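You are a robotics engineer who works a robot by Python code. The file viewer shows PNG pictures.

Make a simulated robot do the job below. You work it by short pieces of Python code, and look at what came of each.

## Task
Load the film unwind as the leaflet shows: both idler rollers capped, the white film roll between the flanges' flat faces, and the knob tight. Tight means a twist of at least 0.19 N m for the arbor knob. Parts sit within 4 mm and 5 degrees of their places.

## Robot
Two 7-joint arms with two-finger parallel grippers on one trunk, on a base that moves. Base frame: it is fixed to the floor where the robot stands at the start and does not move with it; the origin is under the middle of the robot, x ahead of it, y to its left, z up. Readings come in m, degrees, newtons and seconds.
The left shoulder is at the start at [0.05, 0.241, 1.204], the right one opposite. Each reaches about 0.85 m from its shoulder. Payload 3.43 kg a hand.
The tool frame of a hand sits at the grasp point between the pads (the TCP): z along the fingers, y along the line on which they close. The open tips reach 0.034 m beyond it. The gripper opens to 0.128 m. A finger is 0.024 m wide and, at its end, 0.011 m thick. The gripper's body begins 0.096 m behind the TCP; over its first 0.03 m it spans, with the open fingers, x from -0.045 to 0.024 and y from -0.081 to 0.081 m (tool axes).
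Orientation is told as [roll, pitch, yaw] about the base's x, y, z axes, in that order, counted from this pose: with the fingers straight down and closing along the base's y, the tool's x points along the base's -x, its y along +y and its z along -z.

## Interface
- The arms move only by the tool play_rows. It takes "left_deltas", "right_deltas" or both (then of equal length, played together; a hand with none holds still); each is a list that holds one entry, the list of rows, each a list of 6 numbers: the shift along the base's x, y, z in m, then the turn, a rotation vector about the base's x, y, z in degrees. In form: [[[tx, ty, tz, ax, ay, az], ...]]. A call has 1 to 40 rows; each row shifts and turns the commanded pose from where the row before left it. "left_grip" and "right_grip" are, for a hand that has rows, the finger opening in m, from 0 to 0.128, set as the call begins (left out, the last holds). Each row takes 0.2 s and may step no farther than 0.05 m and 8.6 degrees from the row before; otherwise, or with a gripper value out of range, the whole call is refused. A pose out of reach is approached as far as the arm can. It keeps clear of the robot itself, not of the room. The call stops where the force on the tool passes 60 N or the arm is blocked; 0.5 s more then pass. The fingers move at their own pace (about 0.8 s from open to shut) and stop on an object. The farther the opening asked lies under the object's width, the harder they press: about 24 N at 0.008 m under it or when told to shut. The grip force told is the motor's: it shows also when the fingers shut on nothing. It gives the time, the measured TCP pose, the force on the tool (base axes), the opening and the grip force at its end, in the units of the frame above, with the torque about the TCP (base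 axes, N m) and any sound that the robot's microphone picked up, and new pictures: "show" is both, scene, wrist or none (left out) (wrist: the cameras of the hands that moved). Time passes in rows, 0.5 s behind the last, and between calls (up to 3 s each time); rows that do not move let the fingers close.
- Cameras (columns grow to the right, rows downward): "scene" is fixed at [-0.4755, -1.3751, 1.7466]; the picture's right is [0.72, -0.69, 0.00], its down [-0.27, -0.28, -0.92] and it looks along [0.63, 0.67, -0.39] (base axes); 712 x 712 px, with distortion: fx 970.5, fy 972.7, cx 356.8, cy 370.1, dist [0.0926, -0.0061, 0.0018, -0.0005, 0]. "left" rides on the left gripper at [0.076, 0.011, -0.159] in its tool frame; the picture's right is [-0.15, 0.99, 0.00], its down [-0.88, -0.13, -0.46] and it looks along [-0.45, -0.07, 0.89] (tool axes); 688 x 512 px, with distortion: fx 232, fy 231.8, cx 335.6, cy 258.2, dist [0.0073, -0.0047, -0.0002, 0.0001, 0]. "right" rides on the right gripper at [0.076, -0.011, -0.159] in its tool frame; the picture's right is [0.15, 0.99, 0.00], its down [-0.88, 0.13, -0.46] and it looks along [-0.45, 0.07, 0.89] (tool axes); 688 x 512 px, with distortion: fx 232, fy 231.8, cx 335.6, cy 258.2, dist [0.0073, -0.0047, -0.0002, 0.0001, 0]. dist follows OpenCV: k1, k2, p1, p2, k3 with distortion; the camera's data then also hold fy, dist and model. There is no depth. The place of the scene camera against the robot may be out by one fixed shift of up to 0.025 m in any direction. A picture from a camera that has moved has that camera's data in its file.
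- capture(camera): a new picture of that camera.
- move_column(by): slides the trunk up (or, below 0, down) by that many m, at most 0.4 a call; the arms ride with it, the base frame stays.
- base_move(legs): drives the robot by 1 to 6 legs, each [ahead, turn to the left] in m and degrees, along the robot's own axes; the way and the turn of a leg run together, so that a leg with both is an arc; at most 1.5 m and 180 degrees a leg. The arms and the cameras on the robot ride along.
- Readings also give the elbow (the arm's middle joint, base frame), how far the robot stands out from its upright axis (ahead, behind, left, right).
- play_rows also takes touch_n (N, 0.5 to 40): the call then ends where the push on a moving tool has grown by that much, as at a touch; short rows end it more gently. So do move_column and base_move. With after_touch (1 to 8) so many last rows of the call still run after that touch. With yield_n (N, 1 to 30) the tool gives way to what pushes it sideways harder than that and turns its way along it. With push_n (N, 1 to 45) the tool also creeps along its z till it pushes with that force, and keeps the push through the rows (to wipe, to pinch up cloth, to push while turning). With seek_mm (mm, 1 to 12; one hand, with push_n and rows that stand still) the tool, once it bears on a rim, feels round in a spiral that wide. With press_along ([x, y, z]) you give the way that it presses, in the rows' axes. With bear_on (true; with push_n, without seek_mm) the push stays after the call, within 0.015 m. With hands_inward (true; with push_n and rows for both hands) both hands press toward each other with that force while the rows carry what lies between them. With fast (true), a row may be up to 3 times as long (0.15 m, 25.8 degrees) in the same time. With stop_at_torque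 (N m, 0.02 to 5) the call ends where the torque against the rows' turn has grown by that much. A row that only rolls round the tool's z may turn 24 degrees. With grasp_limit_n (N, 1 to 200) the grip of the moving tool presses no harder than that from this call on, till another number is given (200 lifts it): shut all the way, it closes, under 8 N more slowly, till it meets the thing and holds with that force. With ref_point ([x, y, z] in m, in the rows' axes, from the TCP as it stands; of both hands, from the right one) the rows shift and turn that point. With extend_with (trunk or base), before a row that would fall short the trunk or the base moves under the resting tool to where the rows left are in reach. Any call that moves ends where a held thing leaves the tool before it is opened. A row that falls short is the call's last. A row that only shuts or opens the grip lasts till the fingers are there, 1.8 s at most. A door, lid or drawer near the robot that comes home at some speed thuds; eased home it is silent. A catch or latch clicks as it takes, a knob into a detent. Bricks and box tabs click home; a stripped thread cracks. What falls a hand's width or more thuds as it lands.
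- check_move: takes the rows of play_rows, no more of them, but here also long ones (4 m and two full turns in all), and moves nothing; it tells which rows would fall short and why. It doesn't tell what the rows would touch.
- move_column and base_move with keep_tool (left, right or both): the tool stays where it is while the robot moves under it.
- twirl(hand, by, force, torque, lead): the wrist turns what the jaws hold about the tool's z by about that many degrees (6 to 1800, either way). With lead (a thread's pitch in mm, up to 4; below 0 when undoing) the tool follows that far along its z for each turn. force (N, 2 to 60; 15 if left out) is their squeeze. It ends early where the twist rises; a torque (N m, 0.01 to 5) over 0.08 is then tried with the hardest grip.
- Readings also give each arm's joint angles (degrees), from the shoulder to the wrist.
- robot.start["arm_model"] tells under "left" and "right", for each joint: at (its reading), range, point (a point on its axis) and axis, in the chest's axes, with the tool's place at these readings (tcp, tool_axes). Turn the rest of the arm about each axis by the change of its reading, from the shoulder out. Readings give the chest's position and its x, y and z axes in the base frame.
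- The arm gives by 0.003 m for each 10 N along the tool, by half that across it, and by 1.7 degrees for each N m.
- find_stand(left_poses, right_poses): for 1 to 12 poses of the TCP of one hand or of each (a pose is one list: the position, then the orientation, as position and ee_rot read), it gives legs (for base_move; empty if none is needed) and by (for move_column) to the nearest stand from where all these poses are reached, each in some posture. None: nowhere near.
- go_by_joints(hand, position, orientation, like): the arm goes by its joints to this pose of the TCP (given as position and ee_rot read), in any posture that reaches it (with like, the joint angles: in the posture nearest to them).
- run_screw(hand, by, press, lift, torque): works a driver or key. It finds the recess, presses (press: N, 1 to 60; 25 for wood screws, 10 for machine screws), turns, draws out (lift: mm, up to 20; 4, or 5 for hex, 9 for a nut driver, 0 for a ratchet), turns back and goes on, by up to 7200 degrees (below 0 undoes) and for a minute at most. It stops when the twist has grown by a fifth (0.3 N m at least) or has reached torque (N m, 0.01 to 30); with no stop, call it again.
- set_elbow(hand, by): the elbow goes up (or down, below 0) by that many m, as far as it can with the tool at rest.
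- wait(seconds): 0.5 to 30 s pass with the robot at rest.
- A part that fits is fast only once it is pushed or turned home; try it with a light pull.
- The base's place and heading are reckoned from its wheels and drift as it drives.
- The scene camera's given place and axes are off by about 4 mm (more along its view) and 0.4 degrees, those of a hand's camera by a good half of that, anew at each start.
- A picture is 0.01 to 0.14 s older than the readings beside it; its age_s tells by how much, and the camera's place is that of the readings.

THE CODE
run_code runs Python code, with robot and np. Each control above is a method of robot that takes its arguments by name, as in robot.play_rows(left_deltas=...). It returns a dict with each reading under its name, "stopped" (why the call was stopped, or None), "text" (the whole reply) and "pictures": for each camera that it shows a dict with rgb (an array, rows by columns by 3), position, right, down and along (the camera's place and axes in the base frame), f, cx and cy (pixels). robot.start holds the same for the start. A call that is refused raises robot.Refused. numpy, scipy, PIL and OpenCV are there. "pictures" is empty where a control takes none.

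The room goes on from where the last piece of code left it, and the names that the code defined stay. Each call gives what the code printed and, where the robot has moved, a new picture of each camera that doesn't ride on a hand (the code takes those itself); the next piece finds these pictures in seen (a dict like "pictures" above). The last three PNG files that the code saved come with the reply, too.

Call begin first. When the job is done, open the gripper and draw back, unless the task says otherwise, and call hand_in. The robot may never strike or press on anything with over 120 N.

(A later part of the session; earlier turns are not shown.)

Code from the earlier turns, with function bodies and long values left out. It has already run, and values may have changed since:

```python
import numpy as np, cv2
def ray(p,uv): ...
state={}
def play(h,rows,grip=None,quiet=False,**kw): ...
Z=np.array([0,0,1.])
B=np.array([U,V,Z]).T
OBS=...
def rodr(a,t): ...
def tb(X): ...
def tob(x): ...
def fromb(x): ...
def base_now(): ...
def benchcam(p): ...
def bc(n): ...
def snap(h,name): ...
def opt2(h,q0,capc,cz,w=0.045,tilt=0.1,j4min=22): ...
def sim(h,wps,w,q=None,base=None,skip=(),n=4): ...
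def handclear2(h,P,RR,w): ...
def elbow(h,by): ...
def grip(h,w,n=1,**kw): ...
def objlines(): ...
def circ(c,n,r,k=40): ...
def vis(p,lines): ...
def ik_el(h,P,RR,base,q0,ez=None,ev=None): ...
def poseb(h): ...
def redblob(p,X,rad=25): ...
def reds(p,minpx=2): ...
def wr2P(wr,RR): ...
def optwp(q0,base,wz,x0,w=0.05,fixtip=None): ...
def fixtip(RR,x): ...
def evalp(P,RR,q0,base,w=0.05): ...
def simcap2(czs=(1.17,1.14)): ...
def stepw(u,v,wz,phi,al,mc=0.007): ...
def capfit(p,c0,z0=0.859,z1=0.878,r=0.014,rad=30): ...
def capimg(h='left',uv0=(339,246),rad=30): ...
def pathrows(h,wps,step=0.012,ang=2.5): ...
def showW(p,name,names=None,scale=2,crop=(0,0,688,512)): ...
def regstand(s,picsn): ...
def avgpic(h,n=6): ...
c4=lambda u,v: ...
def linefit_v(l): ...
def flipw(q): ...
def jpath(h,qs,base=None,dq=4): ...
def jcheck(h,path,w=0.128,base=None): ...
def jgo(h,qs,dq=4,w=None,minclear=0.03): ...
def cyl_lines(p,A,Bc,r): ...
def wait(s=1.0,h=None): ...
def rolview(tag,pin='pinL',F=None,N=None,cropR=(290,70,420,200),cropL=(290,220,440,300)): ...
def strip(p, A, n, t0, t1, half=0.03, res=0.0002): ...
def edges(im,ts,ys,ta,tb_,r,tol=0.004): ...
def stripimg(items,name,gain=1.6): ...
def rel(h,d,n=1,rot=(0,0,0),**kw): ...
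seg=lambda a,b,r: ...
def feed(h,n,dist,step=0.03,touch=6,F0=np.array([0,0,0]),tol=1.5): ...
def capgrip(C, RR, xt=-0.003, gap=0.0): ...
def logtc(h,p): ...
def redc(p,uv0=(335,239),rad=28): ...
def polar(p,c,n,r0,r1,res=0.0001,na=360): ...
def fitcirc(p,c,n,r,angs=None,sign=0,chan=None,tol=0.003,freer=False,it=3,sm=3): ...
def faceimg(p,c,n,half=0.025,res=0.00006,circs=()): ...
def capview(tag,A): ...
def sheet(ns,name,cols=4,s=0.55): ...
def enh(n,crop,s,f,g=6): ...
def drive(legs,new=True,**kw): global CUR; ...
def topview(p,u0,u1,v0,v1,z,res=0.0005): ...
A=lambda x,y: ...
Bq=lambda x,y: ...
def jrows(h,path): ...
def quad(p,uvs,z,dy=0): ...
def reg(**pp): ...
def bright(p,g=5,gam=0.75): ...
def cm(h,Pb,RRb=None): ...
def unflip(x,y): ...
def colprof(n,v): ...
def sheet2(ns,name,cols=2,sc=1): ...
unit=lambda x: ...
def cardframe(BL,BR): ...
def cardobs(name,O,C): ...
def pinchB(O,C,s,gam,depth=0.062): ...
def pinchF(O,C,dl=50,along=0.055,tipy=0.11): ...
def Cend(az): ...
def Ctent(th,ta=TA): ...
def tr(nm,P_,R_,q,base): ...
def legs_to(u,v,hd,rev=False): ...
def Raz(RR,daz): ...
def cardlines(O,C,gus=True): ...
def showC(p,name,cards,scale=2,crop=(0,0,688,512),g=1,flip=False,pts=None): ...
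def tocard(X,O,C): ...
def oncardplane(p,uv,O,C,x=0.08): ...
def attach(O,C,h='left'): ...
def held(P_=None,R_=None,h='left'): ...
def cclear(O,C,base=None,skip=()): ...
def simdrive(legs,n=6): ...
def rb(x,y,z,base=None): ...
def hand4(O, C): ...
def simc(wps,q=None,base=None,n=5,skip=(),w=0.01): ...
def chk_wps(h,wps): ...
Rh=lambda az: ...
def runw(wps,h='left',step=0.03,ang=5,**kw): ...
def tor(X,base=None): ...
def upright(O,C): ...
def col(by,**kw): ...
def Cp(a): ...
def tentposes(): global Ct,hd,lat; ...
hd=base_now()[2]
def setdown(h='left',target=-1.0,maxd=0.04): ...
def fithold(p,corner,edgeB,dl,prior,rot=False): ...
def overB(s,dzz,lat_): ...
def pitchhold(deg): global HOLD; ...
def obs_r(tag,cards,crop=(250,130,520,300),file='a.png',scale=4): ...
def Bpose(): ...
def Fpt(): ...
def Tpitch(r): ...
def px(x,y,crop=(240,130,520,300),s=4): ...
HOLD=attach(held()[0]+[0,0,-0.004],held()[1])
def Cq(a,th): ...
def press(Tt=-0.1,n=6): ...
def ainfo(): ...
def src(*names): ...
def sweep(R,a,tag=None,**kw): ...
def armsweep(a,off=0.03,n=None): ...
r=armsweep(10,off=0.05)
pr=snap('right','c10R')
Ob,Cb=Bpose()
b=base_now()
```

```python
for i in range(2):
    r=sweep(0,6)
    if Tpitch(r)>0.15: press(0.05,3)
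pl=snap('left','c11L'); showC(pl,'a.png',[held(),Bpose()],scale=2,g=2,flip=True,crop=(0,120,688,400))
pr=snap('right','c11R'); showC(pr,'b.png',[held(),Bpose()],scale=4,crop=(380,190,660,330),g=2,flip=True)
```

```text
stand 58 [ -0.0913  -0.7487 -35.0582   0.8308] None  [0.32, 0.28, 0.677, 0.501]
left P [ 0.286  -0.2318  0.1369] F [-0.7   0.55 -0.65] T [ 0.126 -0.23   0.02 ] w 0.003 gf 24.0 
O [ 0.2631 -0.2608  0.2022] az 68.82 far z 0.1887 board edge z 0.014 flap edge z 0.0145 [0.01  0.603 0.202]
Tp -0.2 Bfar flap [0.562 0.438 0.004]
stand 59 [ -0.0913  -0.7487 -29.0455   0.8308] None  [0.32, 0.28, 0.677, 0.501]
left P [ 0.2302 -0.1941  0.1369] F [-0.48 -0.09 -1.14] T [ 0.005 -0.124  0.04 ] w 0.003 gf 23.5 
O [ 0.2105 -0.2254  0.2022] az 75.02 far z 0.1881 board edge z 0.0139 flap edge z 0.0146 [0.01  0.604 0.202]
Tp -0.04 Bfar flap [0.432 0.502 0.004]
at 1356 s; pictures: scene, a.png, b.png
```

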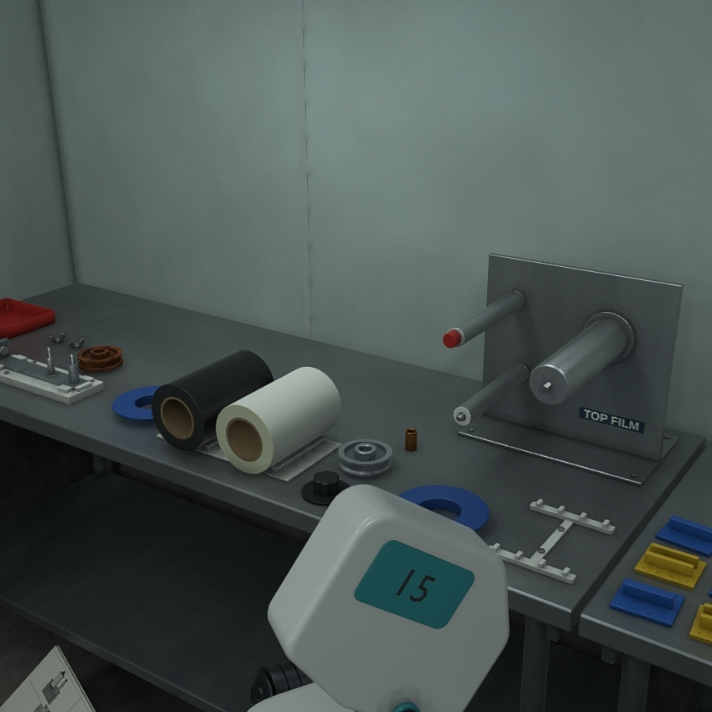

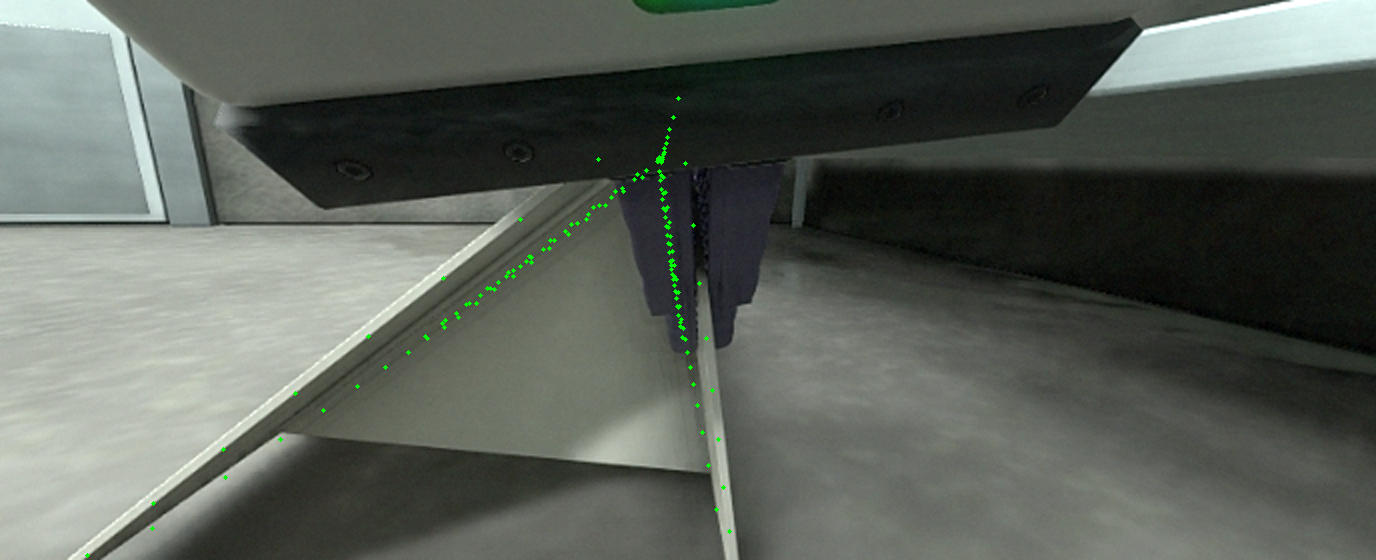

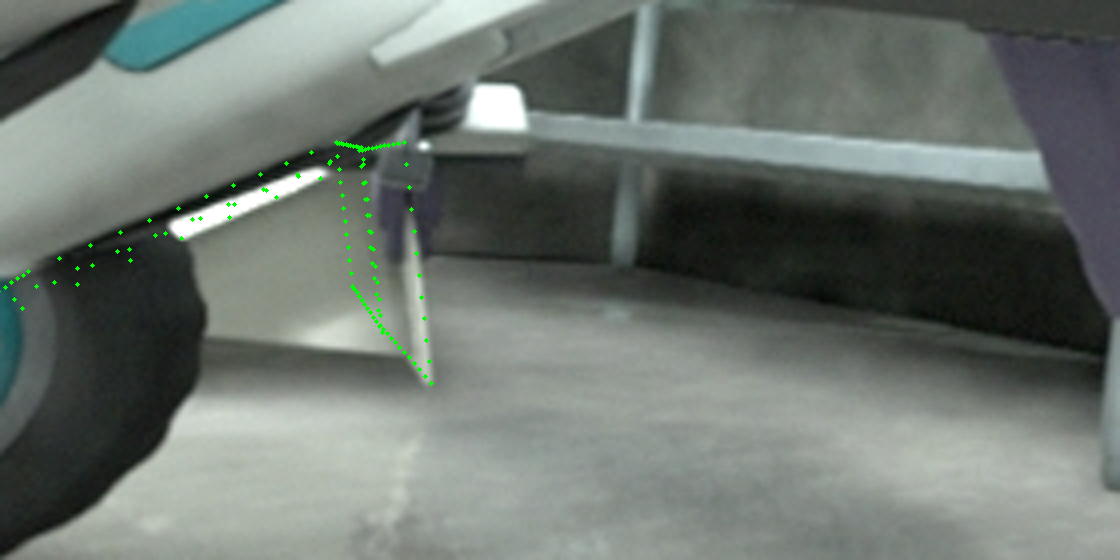

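```python
ps=snap('scene','c11S'); showC(ps,'a.png',[held(),Bpose()],scale=3,g=2,crop=(0,500,330,712))
for i in range(2):
    r=sweep(0,6)
    if Tpitch(r)>0.15: press(0.05,3)
pl=snap('left','c12L'); showC(pl,'b.png',[held(),Bpose()],scale=2,g=2,flip=True,crop=(0,120,688,400))
pr=snap('right','c12R'); showC(pr,'c.png',[held(),Bpose()],scale=4,crop=(380,190,660,330),g=2,flip=True)
```

```text
stand 60 [ -0.0912  -0.7487 -23.0449   0.8308] None  [0.32, 0.28, 0.677, 0.501]
left P [ 0.1699 -0.163   0.1386] F [-0.02  0.32 -0.88] T [ 0.064 -0.136  0.13 ] w 0.003 gf 23.9 
O [ 0.1537 -0.1959  0.204 ] az 81.09 far z 0.1884 board edge z 0.0159 flap edge z 0.0164 [0.009 0.605 0.204]
Tp -0.08 Bfar flap [0.297 0.551 0.004]
stand 61 [ -0.0911  -0.7487 -16.9665   0.8308] None  [0.32, 0.28, 0.677, 0.501]
left P [ 0.106  -0.1386  0.1365] F [-0.34  0.42 -1.11] T [ 0.05  -0.102  0.24 ] w 0.003 gf 24.0 
O [ 0.0935 -0.1732  0.2018] az 87.3 far z 0.1876 board edge z 0.0138 flap edge z 0.0142 [0.009 0.604 0.202]
Tp -0.06 Bfar flap [0.155 0.585 0.004]
at 1359 s; pictures: scene, a.png, b.png, c.png
```

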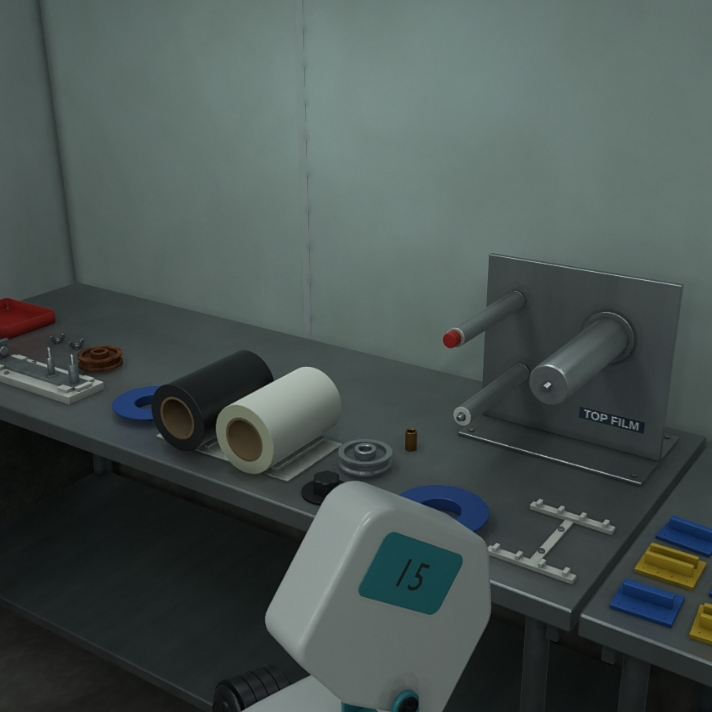

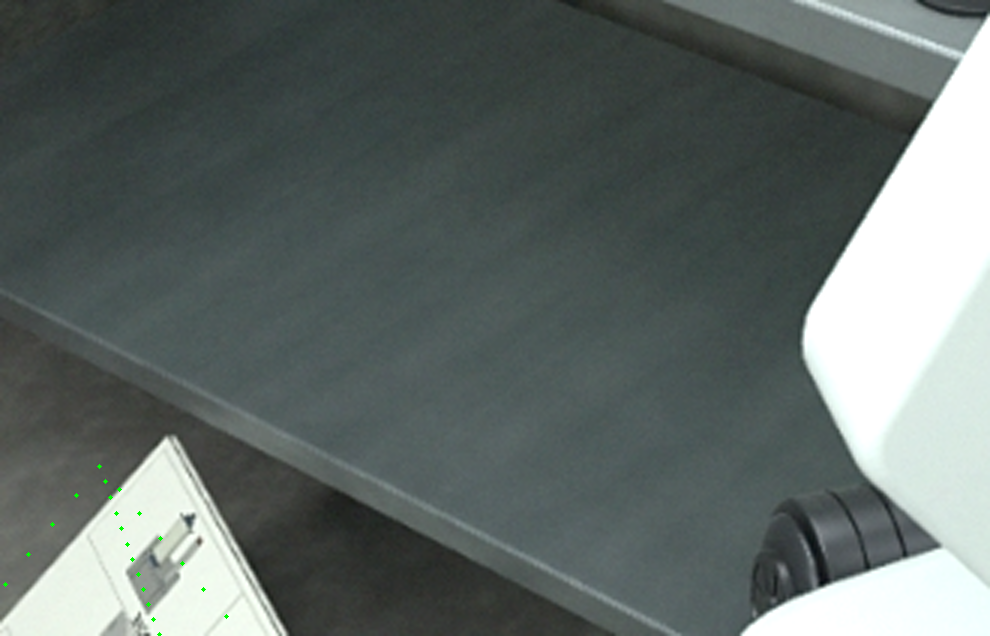

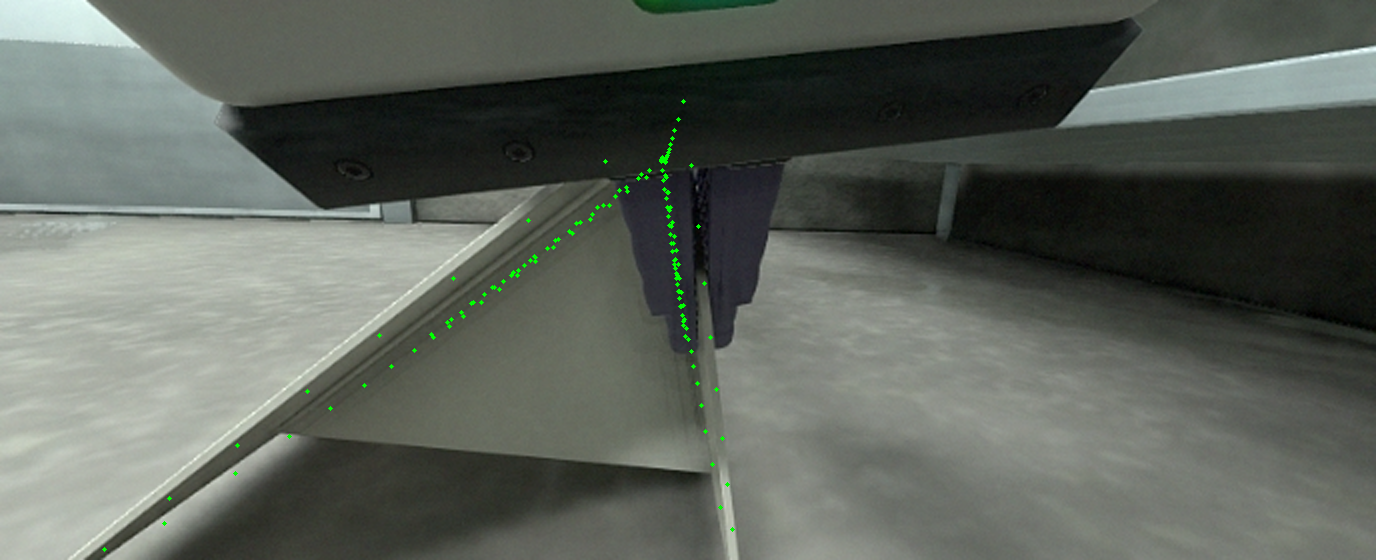

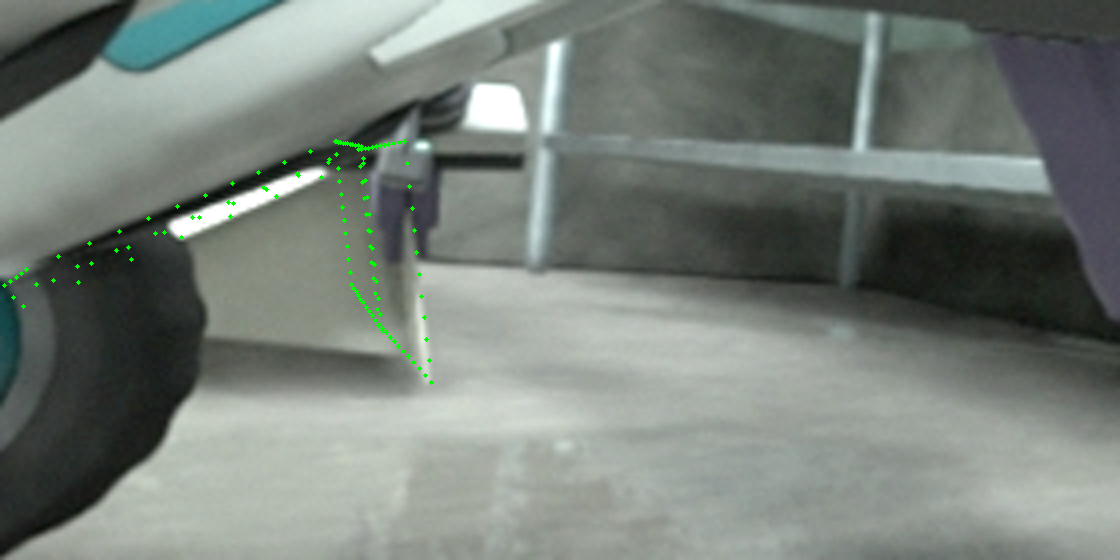

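```python
for i in range(4):
    r=sweep(0,6)
    if Tpitch(r)>0.15: press(0.05,3)
pl=snap('left','c13L'); showC(pl,'a.png',[held(),Bpose()],scale=2,g=2,flip=True,crop=(0,120,688,400))
pr=snap('right','c13R'); showC(pr,'b.png',[held(),Bpose()],scale=4,crop=(380,190,660,330),g=2,flip=True)
print(list(OBS))
```

```text
stand 62 [ -0.091   -0.7488 -10.9886   0.8308] None  [0.32, 0.28, 0.677, 0.501]
left P [ 0.0414 -0.122   0.137 ] F [-0.52  0.41 -1.42] T [ 0.019 -0.106  0.13 ] w 0.003 gf 23.5 
O [ 0.0324 -0.1575  0.2024] az 93.19 far z 0.1868 board edge z 0.0143 flap edge z 0.0148 [0.009 0.604 0.202]
Tp -0.01 Bfar flap [0.016 0.603 0.004]
stand 63 [-0.091  -0.7488 -4.929   0.8308] None  [0.32, 0.28, 0.677, 0.501]
left P [-0.0272 -0.1103  0.1374] F [-0.11 -0.25 -1.36] T [-0.073 -0.158 -0.06 ] w 0.003 gf 24.3 
O [-0.0322 -0.1466  0.2028] az 99.39 far z 0.1872 board edge z 0.0147 flap edge z 0.0152 [0.007 0.605 0.203]
Tp 0.1 Bfar flap [-0.131  0.607  0.004]
stand 64 [-0.091  -0.7488  1.0785  0.8308] None  [0.32, 0.28, 0.677, 0.501]
left P [-0.0932 -0.1064  0.1368] F [-0.3   0.59 -1.24] T [ 0.033 -0.139  0.13 ] w 0.003 gf 23.6 
O [-0.0942 -0.1433  0.2021] az 105.6 far z 0.1879 board edge z 0.0141 flap edge z 0.0145 [0.008 0.605 0.202]
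Tp 0.01 Bfar flap [-0.274  0.596  0.004]
stand 65 [-0.0909 -0.7489  7.0036  0.8308] None  [0.32, 0.28, 0.677, 0.501]
left P [-0.1597 -0.1109  0.1393] F [-0.35 -0.16 -0.95] T [ 0.197 -0.133 -0.06 ] w 0.003 gf 23.1 
O [-0.1568 -0.1478  0.2046] az 111.72 far z 0.1911 board edge z 0.0164 flap edge z 0.0169 [0.008 0.605 0.205]
Tp -0.13 Bfar flap [-0.414  0.568  0.004]
['wall', 'table', 'plate', 'standbase', 'standgus', 'pinU', 'pinL', 'arbor', 'white', 'black', 'bush', 'pulley', 'knob', 'shelf', 'floor', 'cut', 'lwall', 'tray', 'strap', 'leg']
at 1366 s; pictures: scene, a.png, b.png
```

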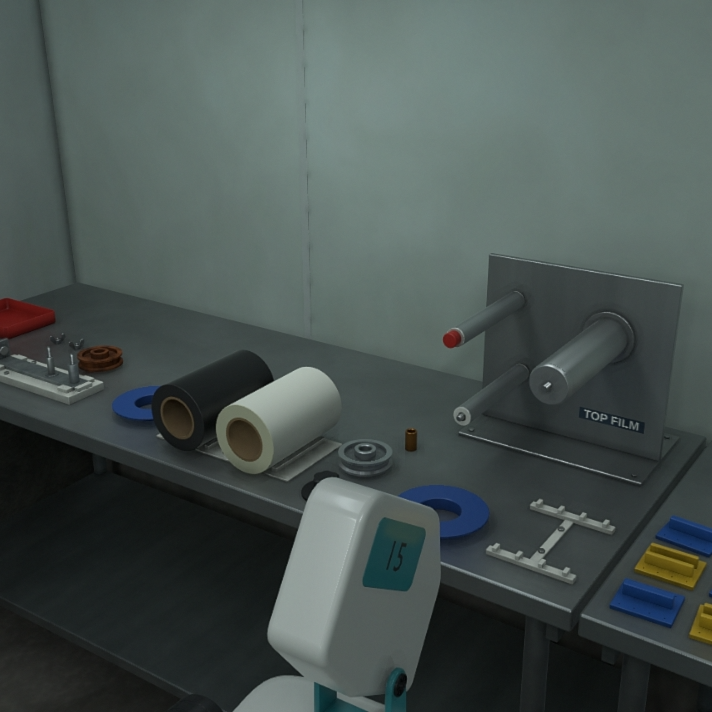

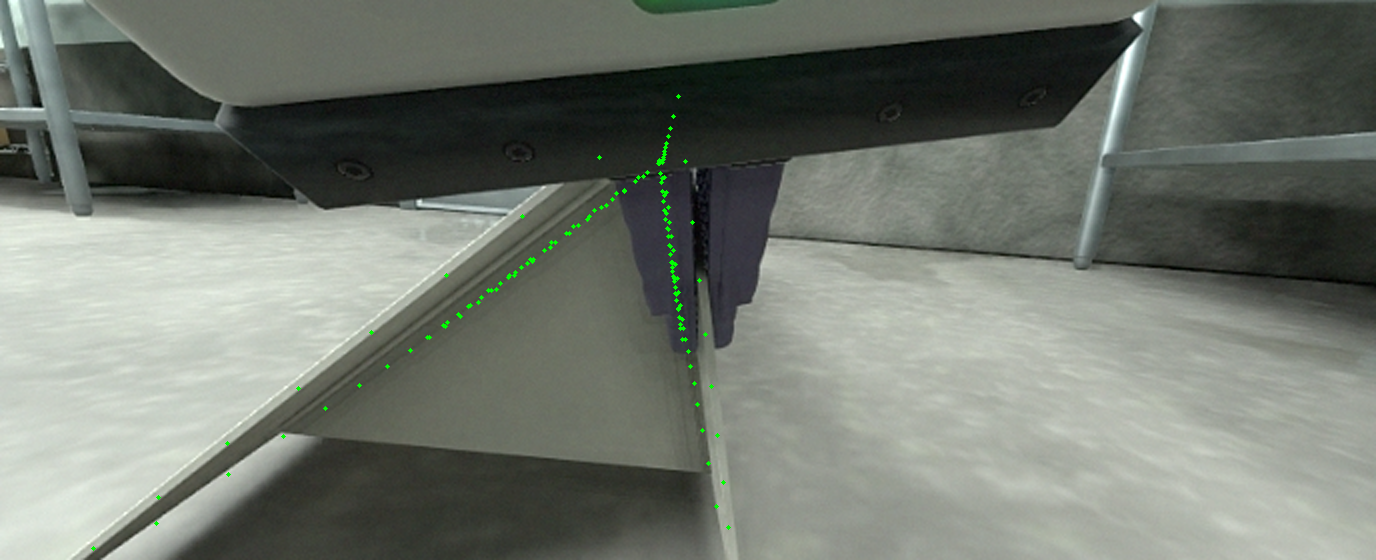

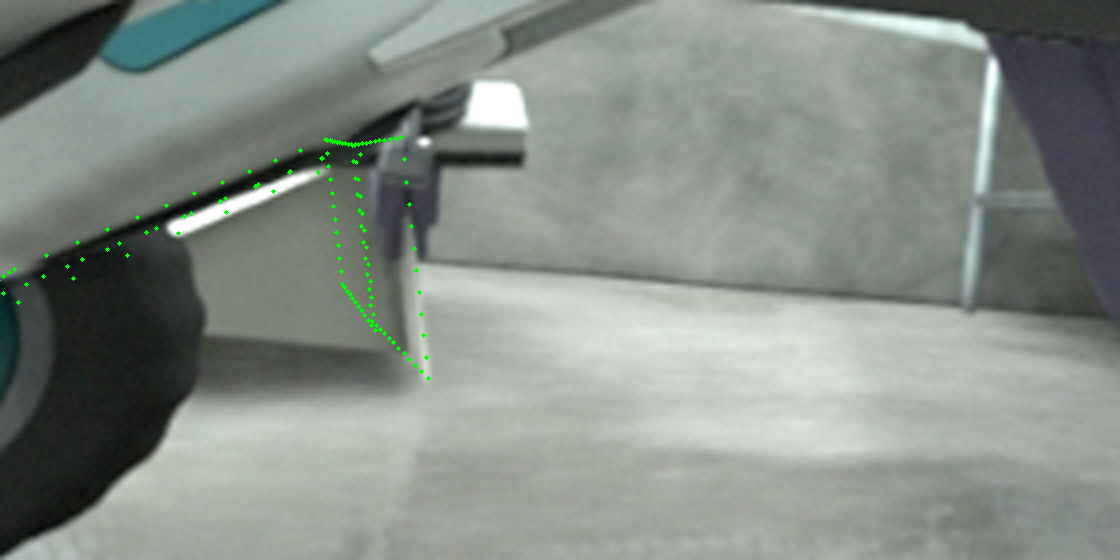

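```python
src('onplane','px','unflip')
p=bc('c13L')
for xy in [(80,214),(42,182),(303,203),(1082,268)]:
    uv=np.array([688-xy[0]/2-0.5,400-xy[1]/2-0.5]); d=ray(p,uv); d=d[1] if isinstance(d,tuple) else d
    d=np.array(d).reshape(-1)[-3:]; print(xy,np.round(p['position']+d*(-p['position'][2]/d[2]),2))
for X in [[-1.0,-0.58,0.5],[-1.2,-0.3,0.5],[-1.2,-0.9,0.5],[-1.2,0.2,0.5],[-0.9,-0.9,0.5]]: print(X,OBS['cut'](np.array([X])))
```

```text
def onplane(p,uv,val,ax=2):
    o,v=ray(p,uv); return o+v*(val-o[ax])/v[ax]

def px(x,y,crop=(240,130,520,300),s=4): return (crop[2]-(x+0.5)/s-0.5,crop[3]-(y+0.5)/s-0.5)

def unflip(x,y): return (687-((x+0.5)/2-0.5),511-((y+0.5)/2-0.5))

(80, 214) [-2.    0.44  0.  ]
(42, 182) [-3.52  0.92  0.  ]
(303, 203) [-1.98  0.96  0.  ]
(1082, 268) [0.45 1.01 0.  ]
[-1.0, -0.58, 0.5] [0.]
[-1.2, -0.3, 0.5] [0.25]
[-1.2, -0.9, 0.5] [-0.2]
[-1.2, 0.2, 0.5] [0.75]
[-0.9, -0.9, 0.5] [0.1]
at 1366 s; pictures: none, as the robot has not moved
```

```python
for i in range(4):
    r=sweep(0,6)
    if Tpitch(r)>0.15: press(0.05,3)
pl=snap('left','c14L'); showC(pl,'a.png',[held(),Bpose()],scale=2,g=2,flip=True,crop=(0,120,688,400))
pr=snap('right','c14R'); showC(pr,'b.png',[held(),Bpose()],scale=3,crop=(280,190,660,330),g=1.5,flip=True)
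print(Bpose())
```

```text
stand 66 [-0.0908 -0.7488 12.9709  0.8308] None  [0.32, 0.28, 0.677, 0.501]
left P [-0.2247 -0.1212  0.1399] F [-0.67  0.51 -0.91] T [ 0.146 -0.234  0.02 ] w 0.003 gf 24.0 
O [-0.2176 -0.1575  0.2052] az 118.2 far z 0.1917 board edge z 0.0172 flap edge z 0.0175 [0.009 0.605 0.205]
Tp -0.02 Bfar flap [-0.554  0.525  0.004]
stand 67 [-0.0908 -0.7488 18.9346  0.8308] None  [0.32, 0.28, 0.677, 0.501]
left P [-0.2891 -0.1394  0.1403] F [-0.63 -0.13 -1.26] T [ 0.152 -0.205  0.02 ] w 0.003 gf 23.6 
O [-0.2781 -0.1747  0.2056] az 124.4 far z 0.1921 board edge z 0.0176 flap edge z 0.0179 [0.009 0.604 0.206]
Tp -0.01 Bfar flap [-0.686  0.467  0.004]
stand 68 [-0.091  -0.7493 24.9427  0.8305] None  [0.32, 0.28, 0.677, 0.502]
left P [-0.3532 -0.1643  0.142 ] F [-0.32 -0.11 -1.11] T [ 0.144 -0.244  0.01 ] w 0.003 gf 23.8 
O [-0.3382 -0.198   0.2073] az 130.87 far z 0.1937 board edge z 0.0196 flap edge z 0.0196 [0.008 0.604 0.207]
Tp 0.05 Bfar flap [-0.816  0.394  0.004]
stand 69 [-0.091  -0.7492 31.0053  0.8305] None  [0.32, 0.28, 0.677, 0.501]
left P [-0.4138 -0.1956  0.1426] F [-0.8  -0.49 -1.11] T [ 0.162 -0.156  0.22 ] w 0.003 gf 23.9 
O [-0.3952 -0.2276  0.2078] az 137.2 far z 0.195 board edge z 0.0199 flap edge z 0.0201 [0.008 0.604 0.208]
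Tp 0.0 Bfar flap [-0.935  0.308  0.004]
(array([-0.6467,  0.0012,  0.192 ]), array([[-0.7337,  0.1034, -0.6716],
       [ 0.6795,  0.1116, -0.7251],
       [ 0.    , -0.9884, -0.1522]]))
at 1373 s; pictures: scene, a.png, b.png
```

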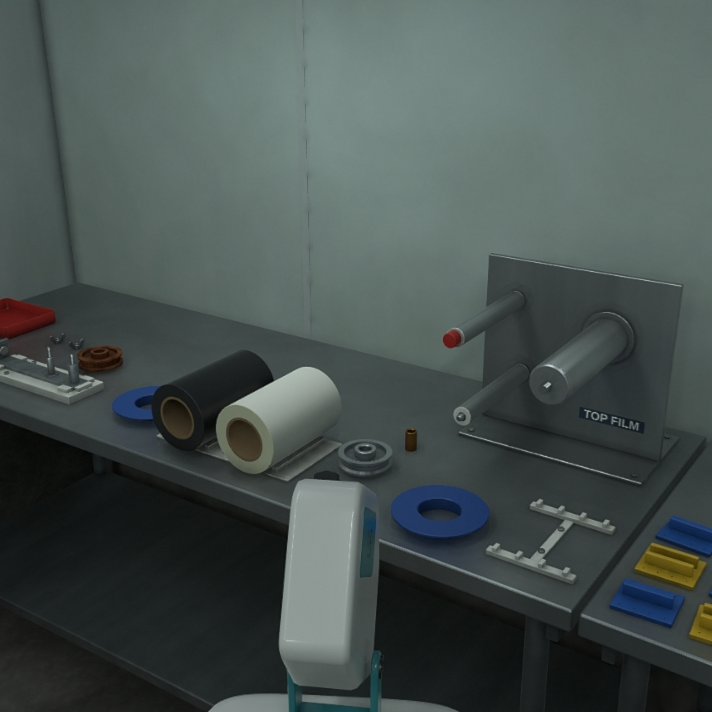

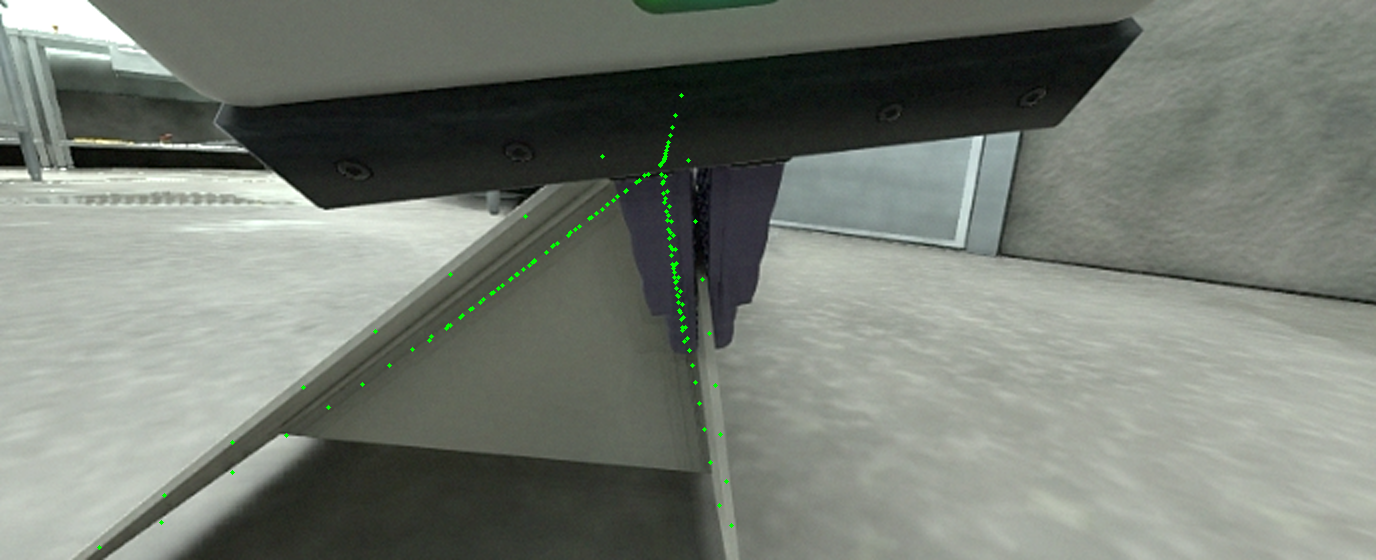

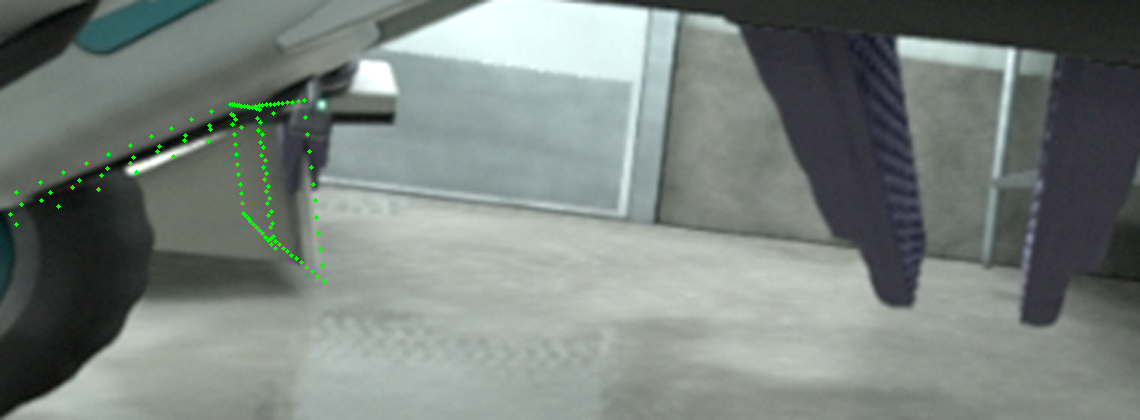

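```python
OBp,CBp=Bpose()
r=col(0.04); r=wait(0.6,'left'); ainfo(); print('Tp',Tpitch(r))
r=col(0.19); r=wait(0.6,'left'); ainfo(); print('Tp',Tpitch(r))
pl=snap('left','c15L'); showC(pl,'a.png',[held(),(OBp,CBp)],scale=2,g=1,flip=True)
pr=snap('right','c15R'); showC(pr,'b.png',[held(),(OBp,CBp)],scale=2,g=1,flip=True)
```

```text
col [-0.0913 -0.7487 31.0134  0.8697]  
left P [-0.4137 -0.1955  0.1803] F [ 0.06 -0.15 -2.53] T [-0.162 -0.487  0.01 ] w 0.003 gf 23.6 
O [-0.3957 -0.2275  0.2457] az 136.94 far z 0.2302 board edge z 0.0571 flap edge z 0.0582 [0.008 0.604 0.246]
Tp 0.46648860051602015
col [-0.0901 -0.7493 31.0134  1.0597]  
left P [-0.4137 -0.1961  0.3698] F [ 0.17  0.09 -2.74] T [-0.187 -0.462  0.03 ] w 0.003 gf 23.9 
O [-0.3954 -0.2282  0.4351] az 137.04 far z 0.421 board edge z 0.2466 flap edge z 0.2475 [0.007 0.604 0.435]
Tp 0.46537673352792996
at 1378 s; pictures: scene, a.png, b.png
```

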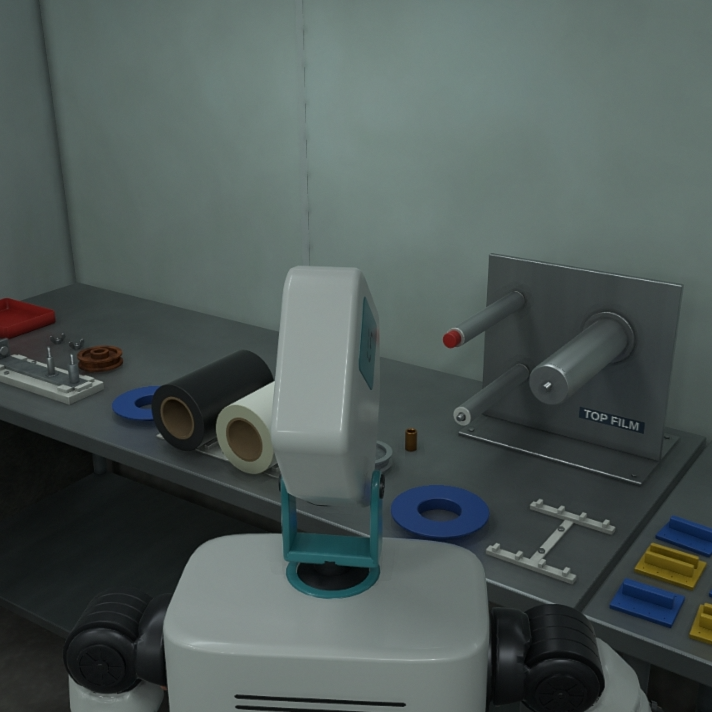

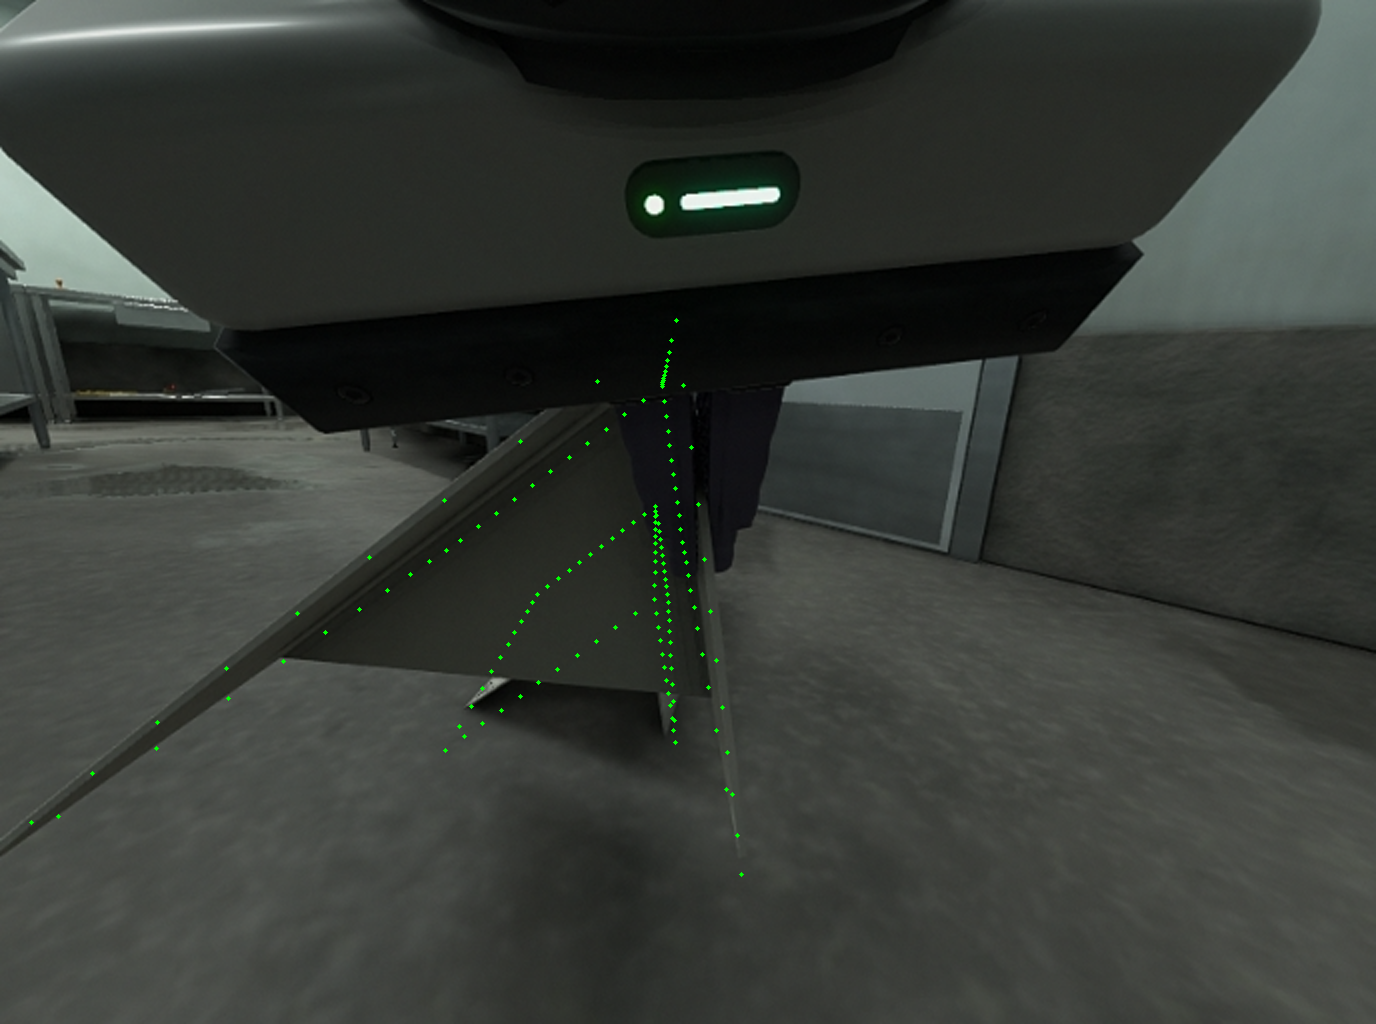

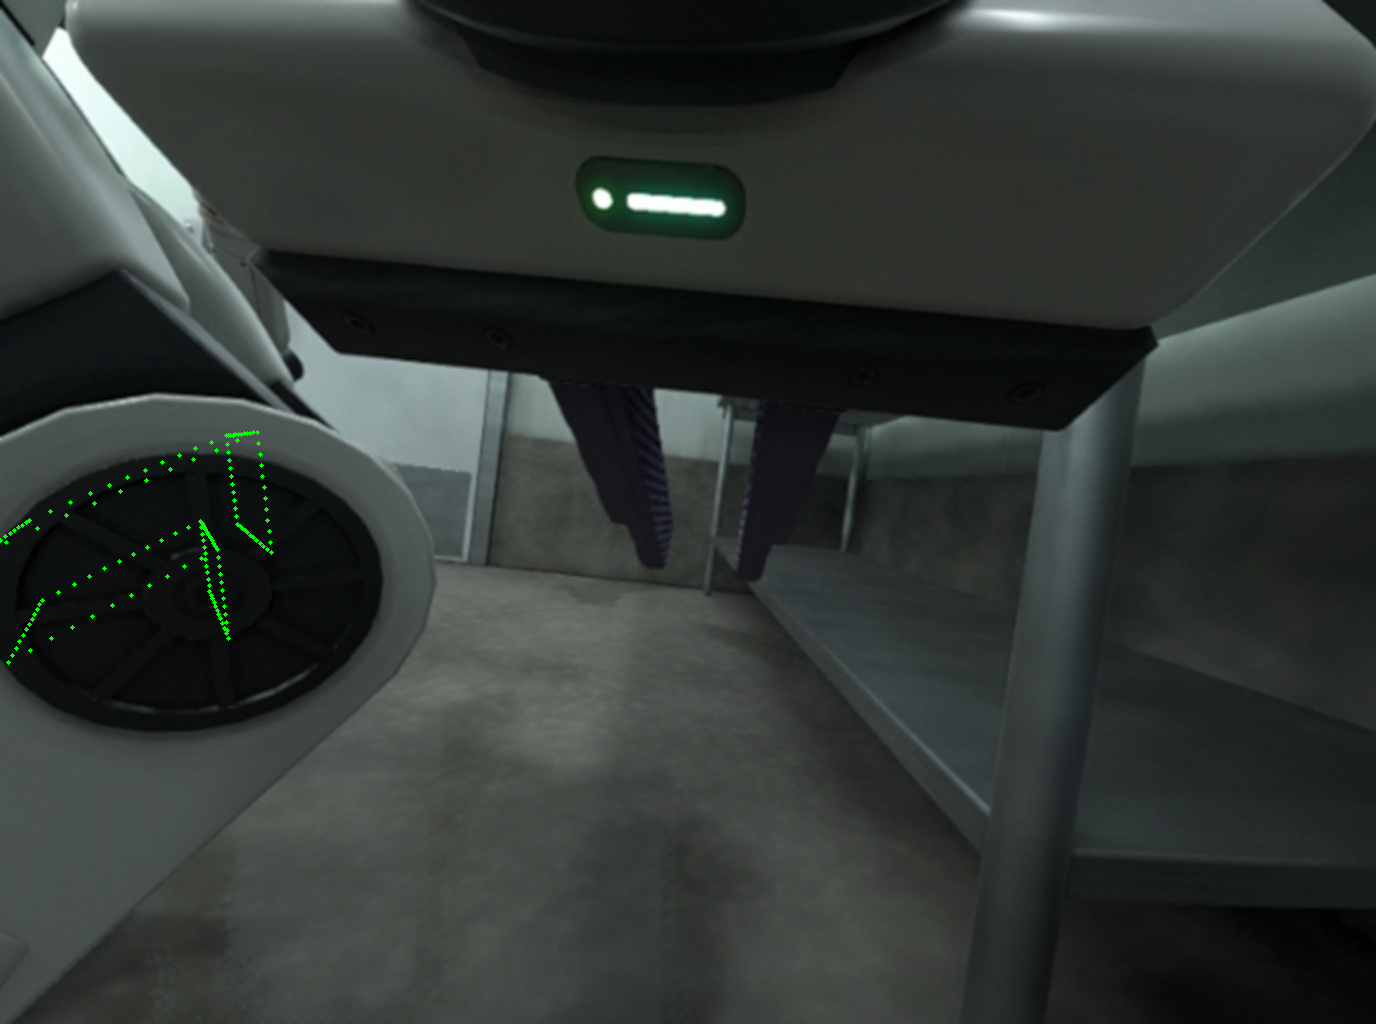

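```python
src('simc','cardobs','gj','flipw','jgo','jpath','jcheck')
tentposes(); O_,C_=held(); th0=np.degrees(np.arctan2(C_[1,0],C_[0,0])); P_,R_=poseb('left'); wr0=P_-R_[:,2]*0.236
Pe,Re=hand4(rb(0.21,0.435,0.46),Cp(0)); wr1=Pe-Re[:,2]*0.236; print(tor(wr0),tor(wr1))
wps=[]
for t in np.linspace(0,1,7)[1:]:
    C1=Ctent(th0+(hd-th0)*t); R1=C1@HOLD[1].T; wps.append((wr2P(wr0+(wr1-wr0)*t,R1),R1))
wps2=[hand4(rb(*x),Cp(a)) for a,x in [(22,(0.23,0.46,0.50)),(45,(0.22,0.46,0.55)),(68,(0.2,0.45,0.55)),(85,(0.17,0.42,0.54))]]
simc(wps+wps2); chk_wps('left',wps+wps2)
```

```text
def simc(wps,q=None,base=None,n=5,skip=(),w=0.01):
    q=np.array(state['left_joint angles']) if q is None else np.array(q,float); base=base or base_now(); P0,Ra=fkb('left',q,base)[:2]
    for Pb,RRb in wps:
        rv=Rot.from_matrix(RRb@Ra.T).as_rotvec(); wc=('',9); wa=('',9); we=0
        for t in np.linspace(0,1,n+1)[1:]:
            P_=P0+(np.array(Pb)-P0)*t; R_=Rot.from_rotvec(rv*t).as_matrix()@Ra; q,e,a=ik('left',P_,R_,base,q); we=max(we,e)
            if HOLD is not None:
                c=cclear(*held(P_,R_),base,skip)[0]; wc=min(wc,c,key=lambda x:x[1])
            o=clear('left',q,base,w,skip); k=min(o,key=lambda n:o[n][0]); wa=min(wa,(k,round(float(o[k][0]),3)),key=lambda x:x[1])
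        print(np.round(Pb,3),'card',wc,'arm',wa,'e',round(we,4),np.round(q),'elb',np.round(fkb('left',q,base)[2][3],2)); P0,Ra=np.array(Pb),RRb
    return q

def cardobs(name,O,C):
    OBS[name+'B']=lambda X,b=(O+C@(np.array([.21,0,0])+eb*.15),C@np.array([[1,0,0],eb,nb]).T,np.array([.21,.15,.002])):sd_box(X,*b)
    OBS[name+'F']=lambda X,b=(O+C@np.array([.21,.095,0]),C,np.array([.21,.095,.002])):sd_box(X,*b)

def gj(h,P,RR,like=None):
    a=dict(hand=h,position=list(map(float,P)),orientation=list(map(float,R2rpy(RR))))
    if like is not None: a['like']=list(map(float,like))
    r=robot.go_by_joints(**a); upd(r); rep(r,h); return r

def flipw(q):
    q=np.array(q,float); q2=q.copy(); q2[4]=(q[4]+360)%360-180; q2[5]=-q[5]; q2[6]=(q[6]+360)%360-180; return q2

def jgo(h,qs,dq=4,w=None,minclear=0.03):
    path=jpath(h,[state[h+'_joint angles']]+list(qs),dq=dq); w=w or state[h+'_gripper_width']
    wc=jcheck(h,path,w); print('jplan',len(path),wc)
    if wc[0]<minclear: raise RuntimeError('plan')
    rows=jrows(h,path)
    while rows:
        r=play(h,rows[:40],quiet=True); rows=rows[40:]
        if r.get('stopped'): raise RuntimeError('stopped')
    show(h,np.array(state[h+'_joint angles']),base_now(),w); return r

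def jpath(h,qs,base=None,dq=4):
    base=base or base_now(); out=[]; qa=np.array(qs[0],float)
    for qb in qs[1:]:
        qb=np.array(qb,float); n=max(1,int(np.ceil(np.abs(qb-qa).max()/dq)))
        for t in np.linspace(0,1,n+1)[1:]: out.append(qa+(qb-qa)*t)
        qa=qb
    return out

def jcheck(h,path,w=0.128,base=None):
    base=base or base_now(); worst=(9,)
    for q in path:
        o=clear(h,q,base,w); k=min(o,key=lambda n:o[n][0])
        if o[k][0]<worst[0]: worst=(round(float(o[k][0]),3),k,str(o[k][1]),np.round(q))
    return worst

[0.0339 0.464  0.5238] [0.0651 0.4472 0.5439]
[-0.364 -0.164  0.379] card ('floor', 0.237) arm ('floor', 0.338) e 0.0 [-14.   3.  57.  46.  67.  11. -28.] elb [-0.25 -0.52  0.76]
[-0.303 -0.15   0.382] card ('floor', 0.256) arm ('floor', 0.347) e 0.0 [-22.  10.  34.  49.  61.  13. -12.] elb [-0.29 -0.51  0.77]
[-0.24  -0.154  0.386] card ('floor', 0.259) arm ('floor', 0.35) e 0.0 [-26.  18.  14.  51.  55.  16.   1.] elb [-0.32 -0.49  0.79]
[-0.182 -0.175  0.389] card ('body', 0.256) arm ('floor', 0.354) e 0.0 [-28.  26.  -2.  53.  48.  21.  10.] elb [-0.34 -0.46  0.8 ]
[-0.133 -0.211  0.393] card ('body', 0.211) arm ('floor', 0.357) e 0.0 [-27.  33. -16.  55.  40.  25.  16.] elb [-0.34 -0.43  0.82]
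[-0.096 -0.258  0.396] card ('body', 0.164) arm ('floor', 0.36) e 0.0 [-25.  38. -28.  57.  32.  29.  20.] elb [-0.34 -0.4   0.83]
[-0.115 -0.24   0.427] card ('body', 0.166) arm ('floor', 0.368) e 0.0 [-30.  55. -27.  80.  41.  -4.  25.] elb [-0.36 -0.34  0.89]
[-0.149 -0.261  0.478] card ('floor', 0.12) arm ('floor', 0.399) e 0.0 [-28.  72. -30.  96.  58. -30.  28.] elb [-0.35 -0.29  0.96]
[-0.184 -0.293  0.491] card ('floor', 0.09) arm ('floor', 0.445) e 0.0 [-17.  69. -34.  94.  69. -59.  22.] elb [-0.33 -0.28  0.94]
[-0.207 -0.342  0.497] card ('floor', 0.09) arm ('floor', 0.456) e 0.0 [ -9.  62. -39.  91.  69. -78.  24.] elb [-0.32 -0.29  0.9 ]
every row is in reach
at 1378 s; pictures: scene
```

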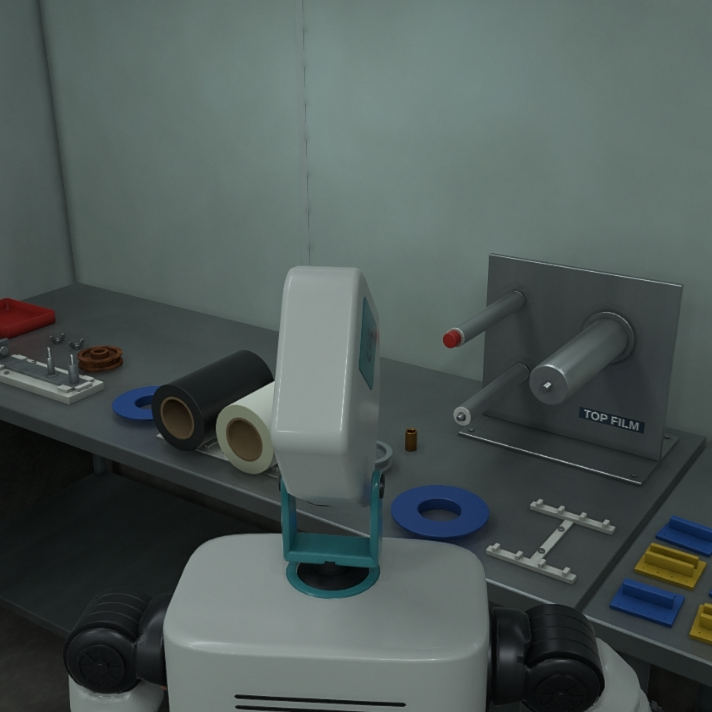

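```python
cardobs('B',OBp+[0.0,0.01,0],Ctent(130))
r=runw(wps,step=0.02,ang=4); ainfo(); r=wait(0.5,'left')
r=runw(wps2,step=0.02,ang=4); r=wait(0.6,'left')
pl=snap('left','c16L'); showC(pl,'a.png',[held()],scale=2,g=1.5,flip=True)
```

```text
[-14.   4.  58.  46.  65.  11. -28.] elb [-0.2432 -0.5181  0.7576] [('BF', 0.343, 'tip'), ('BB', 0.343, 'tip')]
   [-21.   8.  37.  50.  59.  11. -13.] elb [-0.2825 -0.5162  0.7697] [('floor', 0.351, 'tip'), ('BF', 0.394, 'tip')]
   [-26.  17.  16.  52.  53.  16.   1.] elb [-0.318  -0.4941  0.7869] [('floor', 0.354, 'tip'), ('BF', 0.455, 'tip')]
   [-27.  26.  -2.  52.  45.  21.  13.] elb [-0.3355 -0.4584  0.8027] [('floor', 0.356, 'tip'), ('BF', 0.484, 'body')]
   [-27.  33. -18.  55.  44.  26.  14.] elb [-0.3429 -0.4283  0.8161] [('floor', 0.358, 'tip'), ('BF', 0.516, 'body')]
   [-24.  39. -30.  57.  34.  29.  18.] elb [-0.3398 -0.4016  0.8254] [('floor', 0.364, 'tip'), ('shelf', 0.537, 'tip')]
O [-0.1329 -0.2673  0.4606] az 30.88 far z 0.4622 board edge z 0.2744 flap edge z 0.2727 [0.211 0.435 0.461]
left P [-0.0955 -0.2565  0.3964] F [ 0.15  0.3  -2.44] T [-0.428  0.302 -0.02 ] w 0.003 gf 24.5 
   [-29.  56. -29.  80.  44.  -3.  23.] elb [-0.3625 -0.3389  0.8914] [('floor', 0.389, 'tip'), ('BF', 0.567, 'body')]
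   [-26.  72. -33.  96.  58. -29.  29.] elb [-0.3478 -0.2823  0.9582] [('floor', 0.441, 'tip'), ('table', 0.551, 'body')]
   [-15.  69. -37.  94.  69. -58.  22.] elb [-0.3318 -0.28    0.9389] [('floor', 0.454, 'tip'), ('table', 0.519, 'wrist')]
   [ -8.  62. -41.  91.  70. -77.  25.] elb [-0.3153 -0.2897  0.9043] [('floor', 0.463, 'tip'), ('table', 0.493, 'wrist')]
left P [-0.2048 -0.3422  0.4984] F [-0.02 -0.48 -2.4 ] T [-0.154 -0.152 -0.02 ] w 0.003 gf 24.0
at 1397 s; pictures: scene, a.png
```

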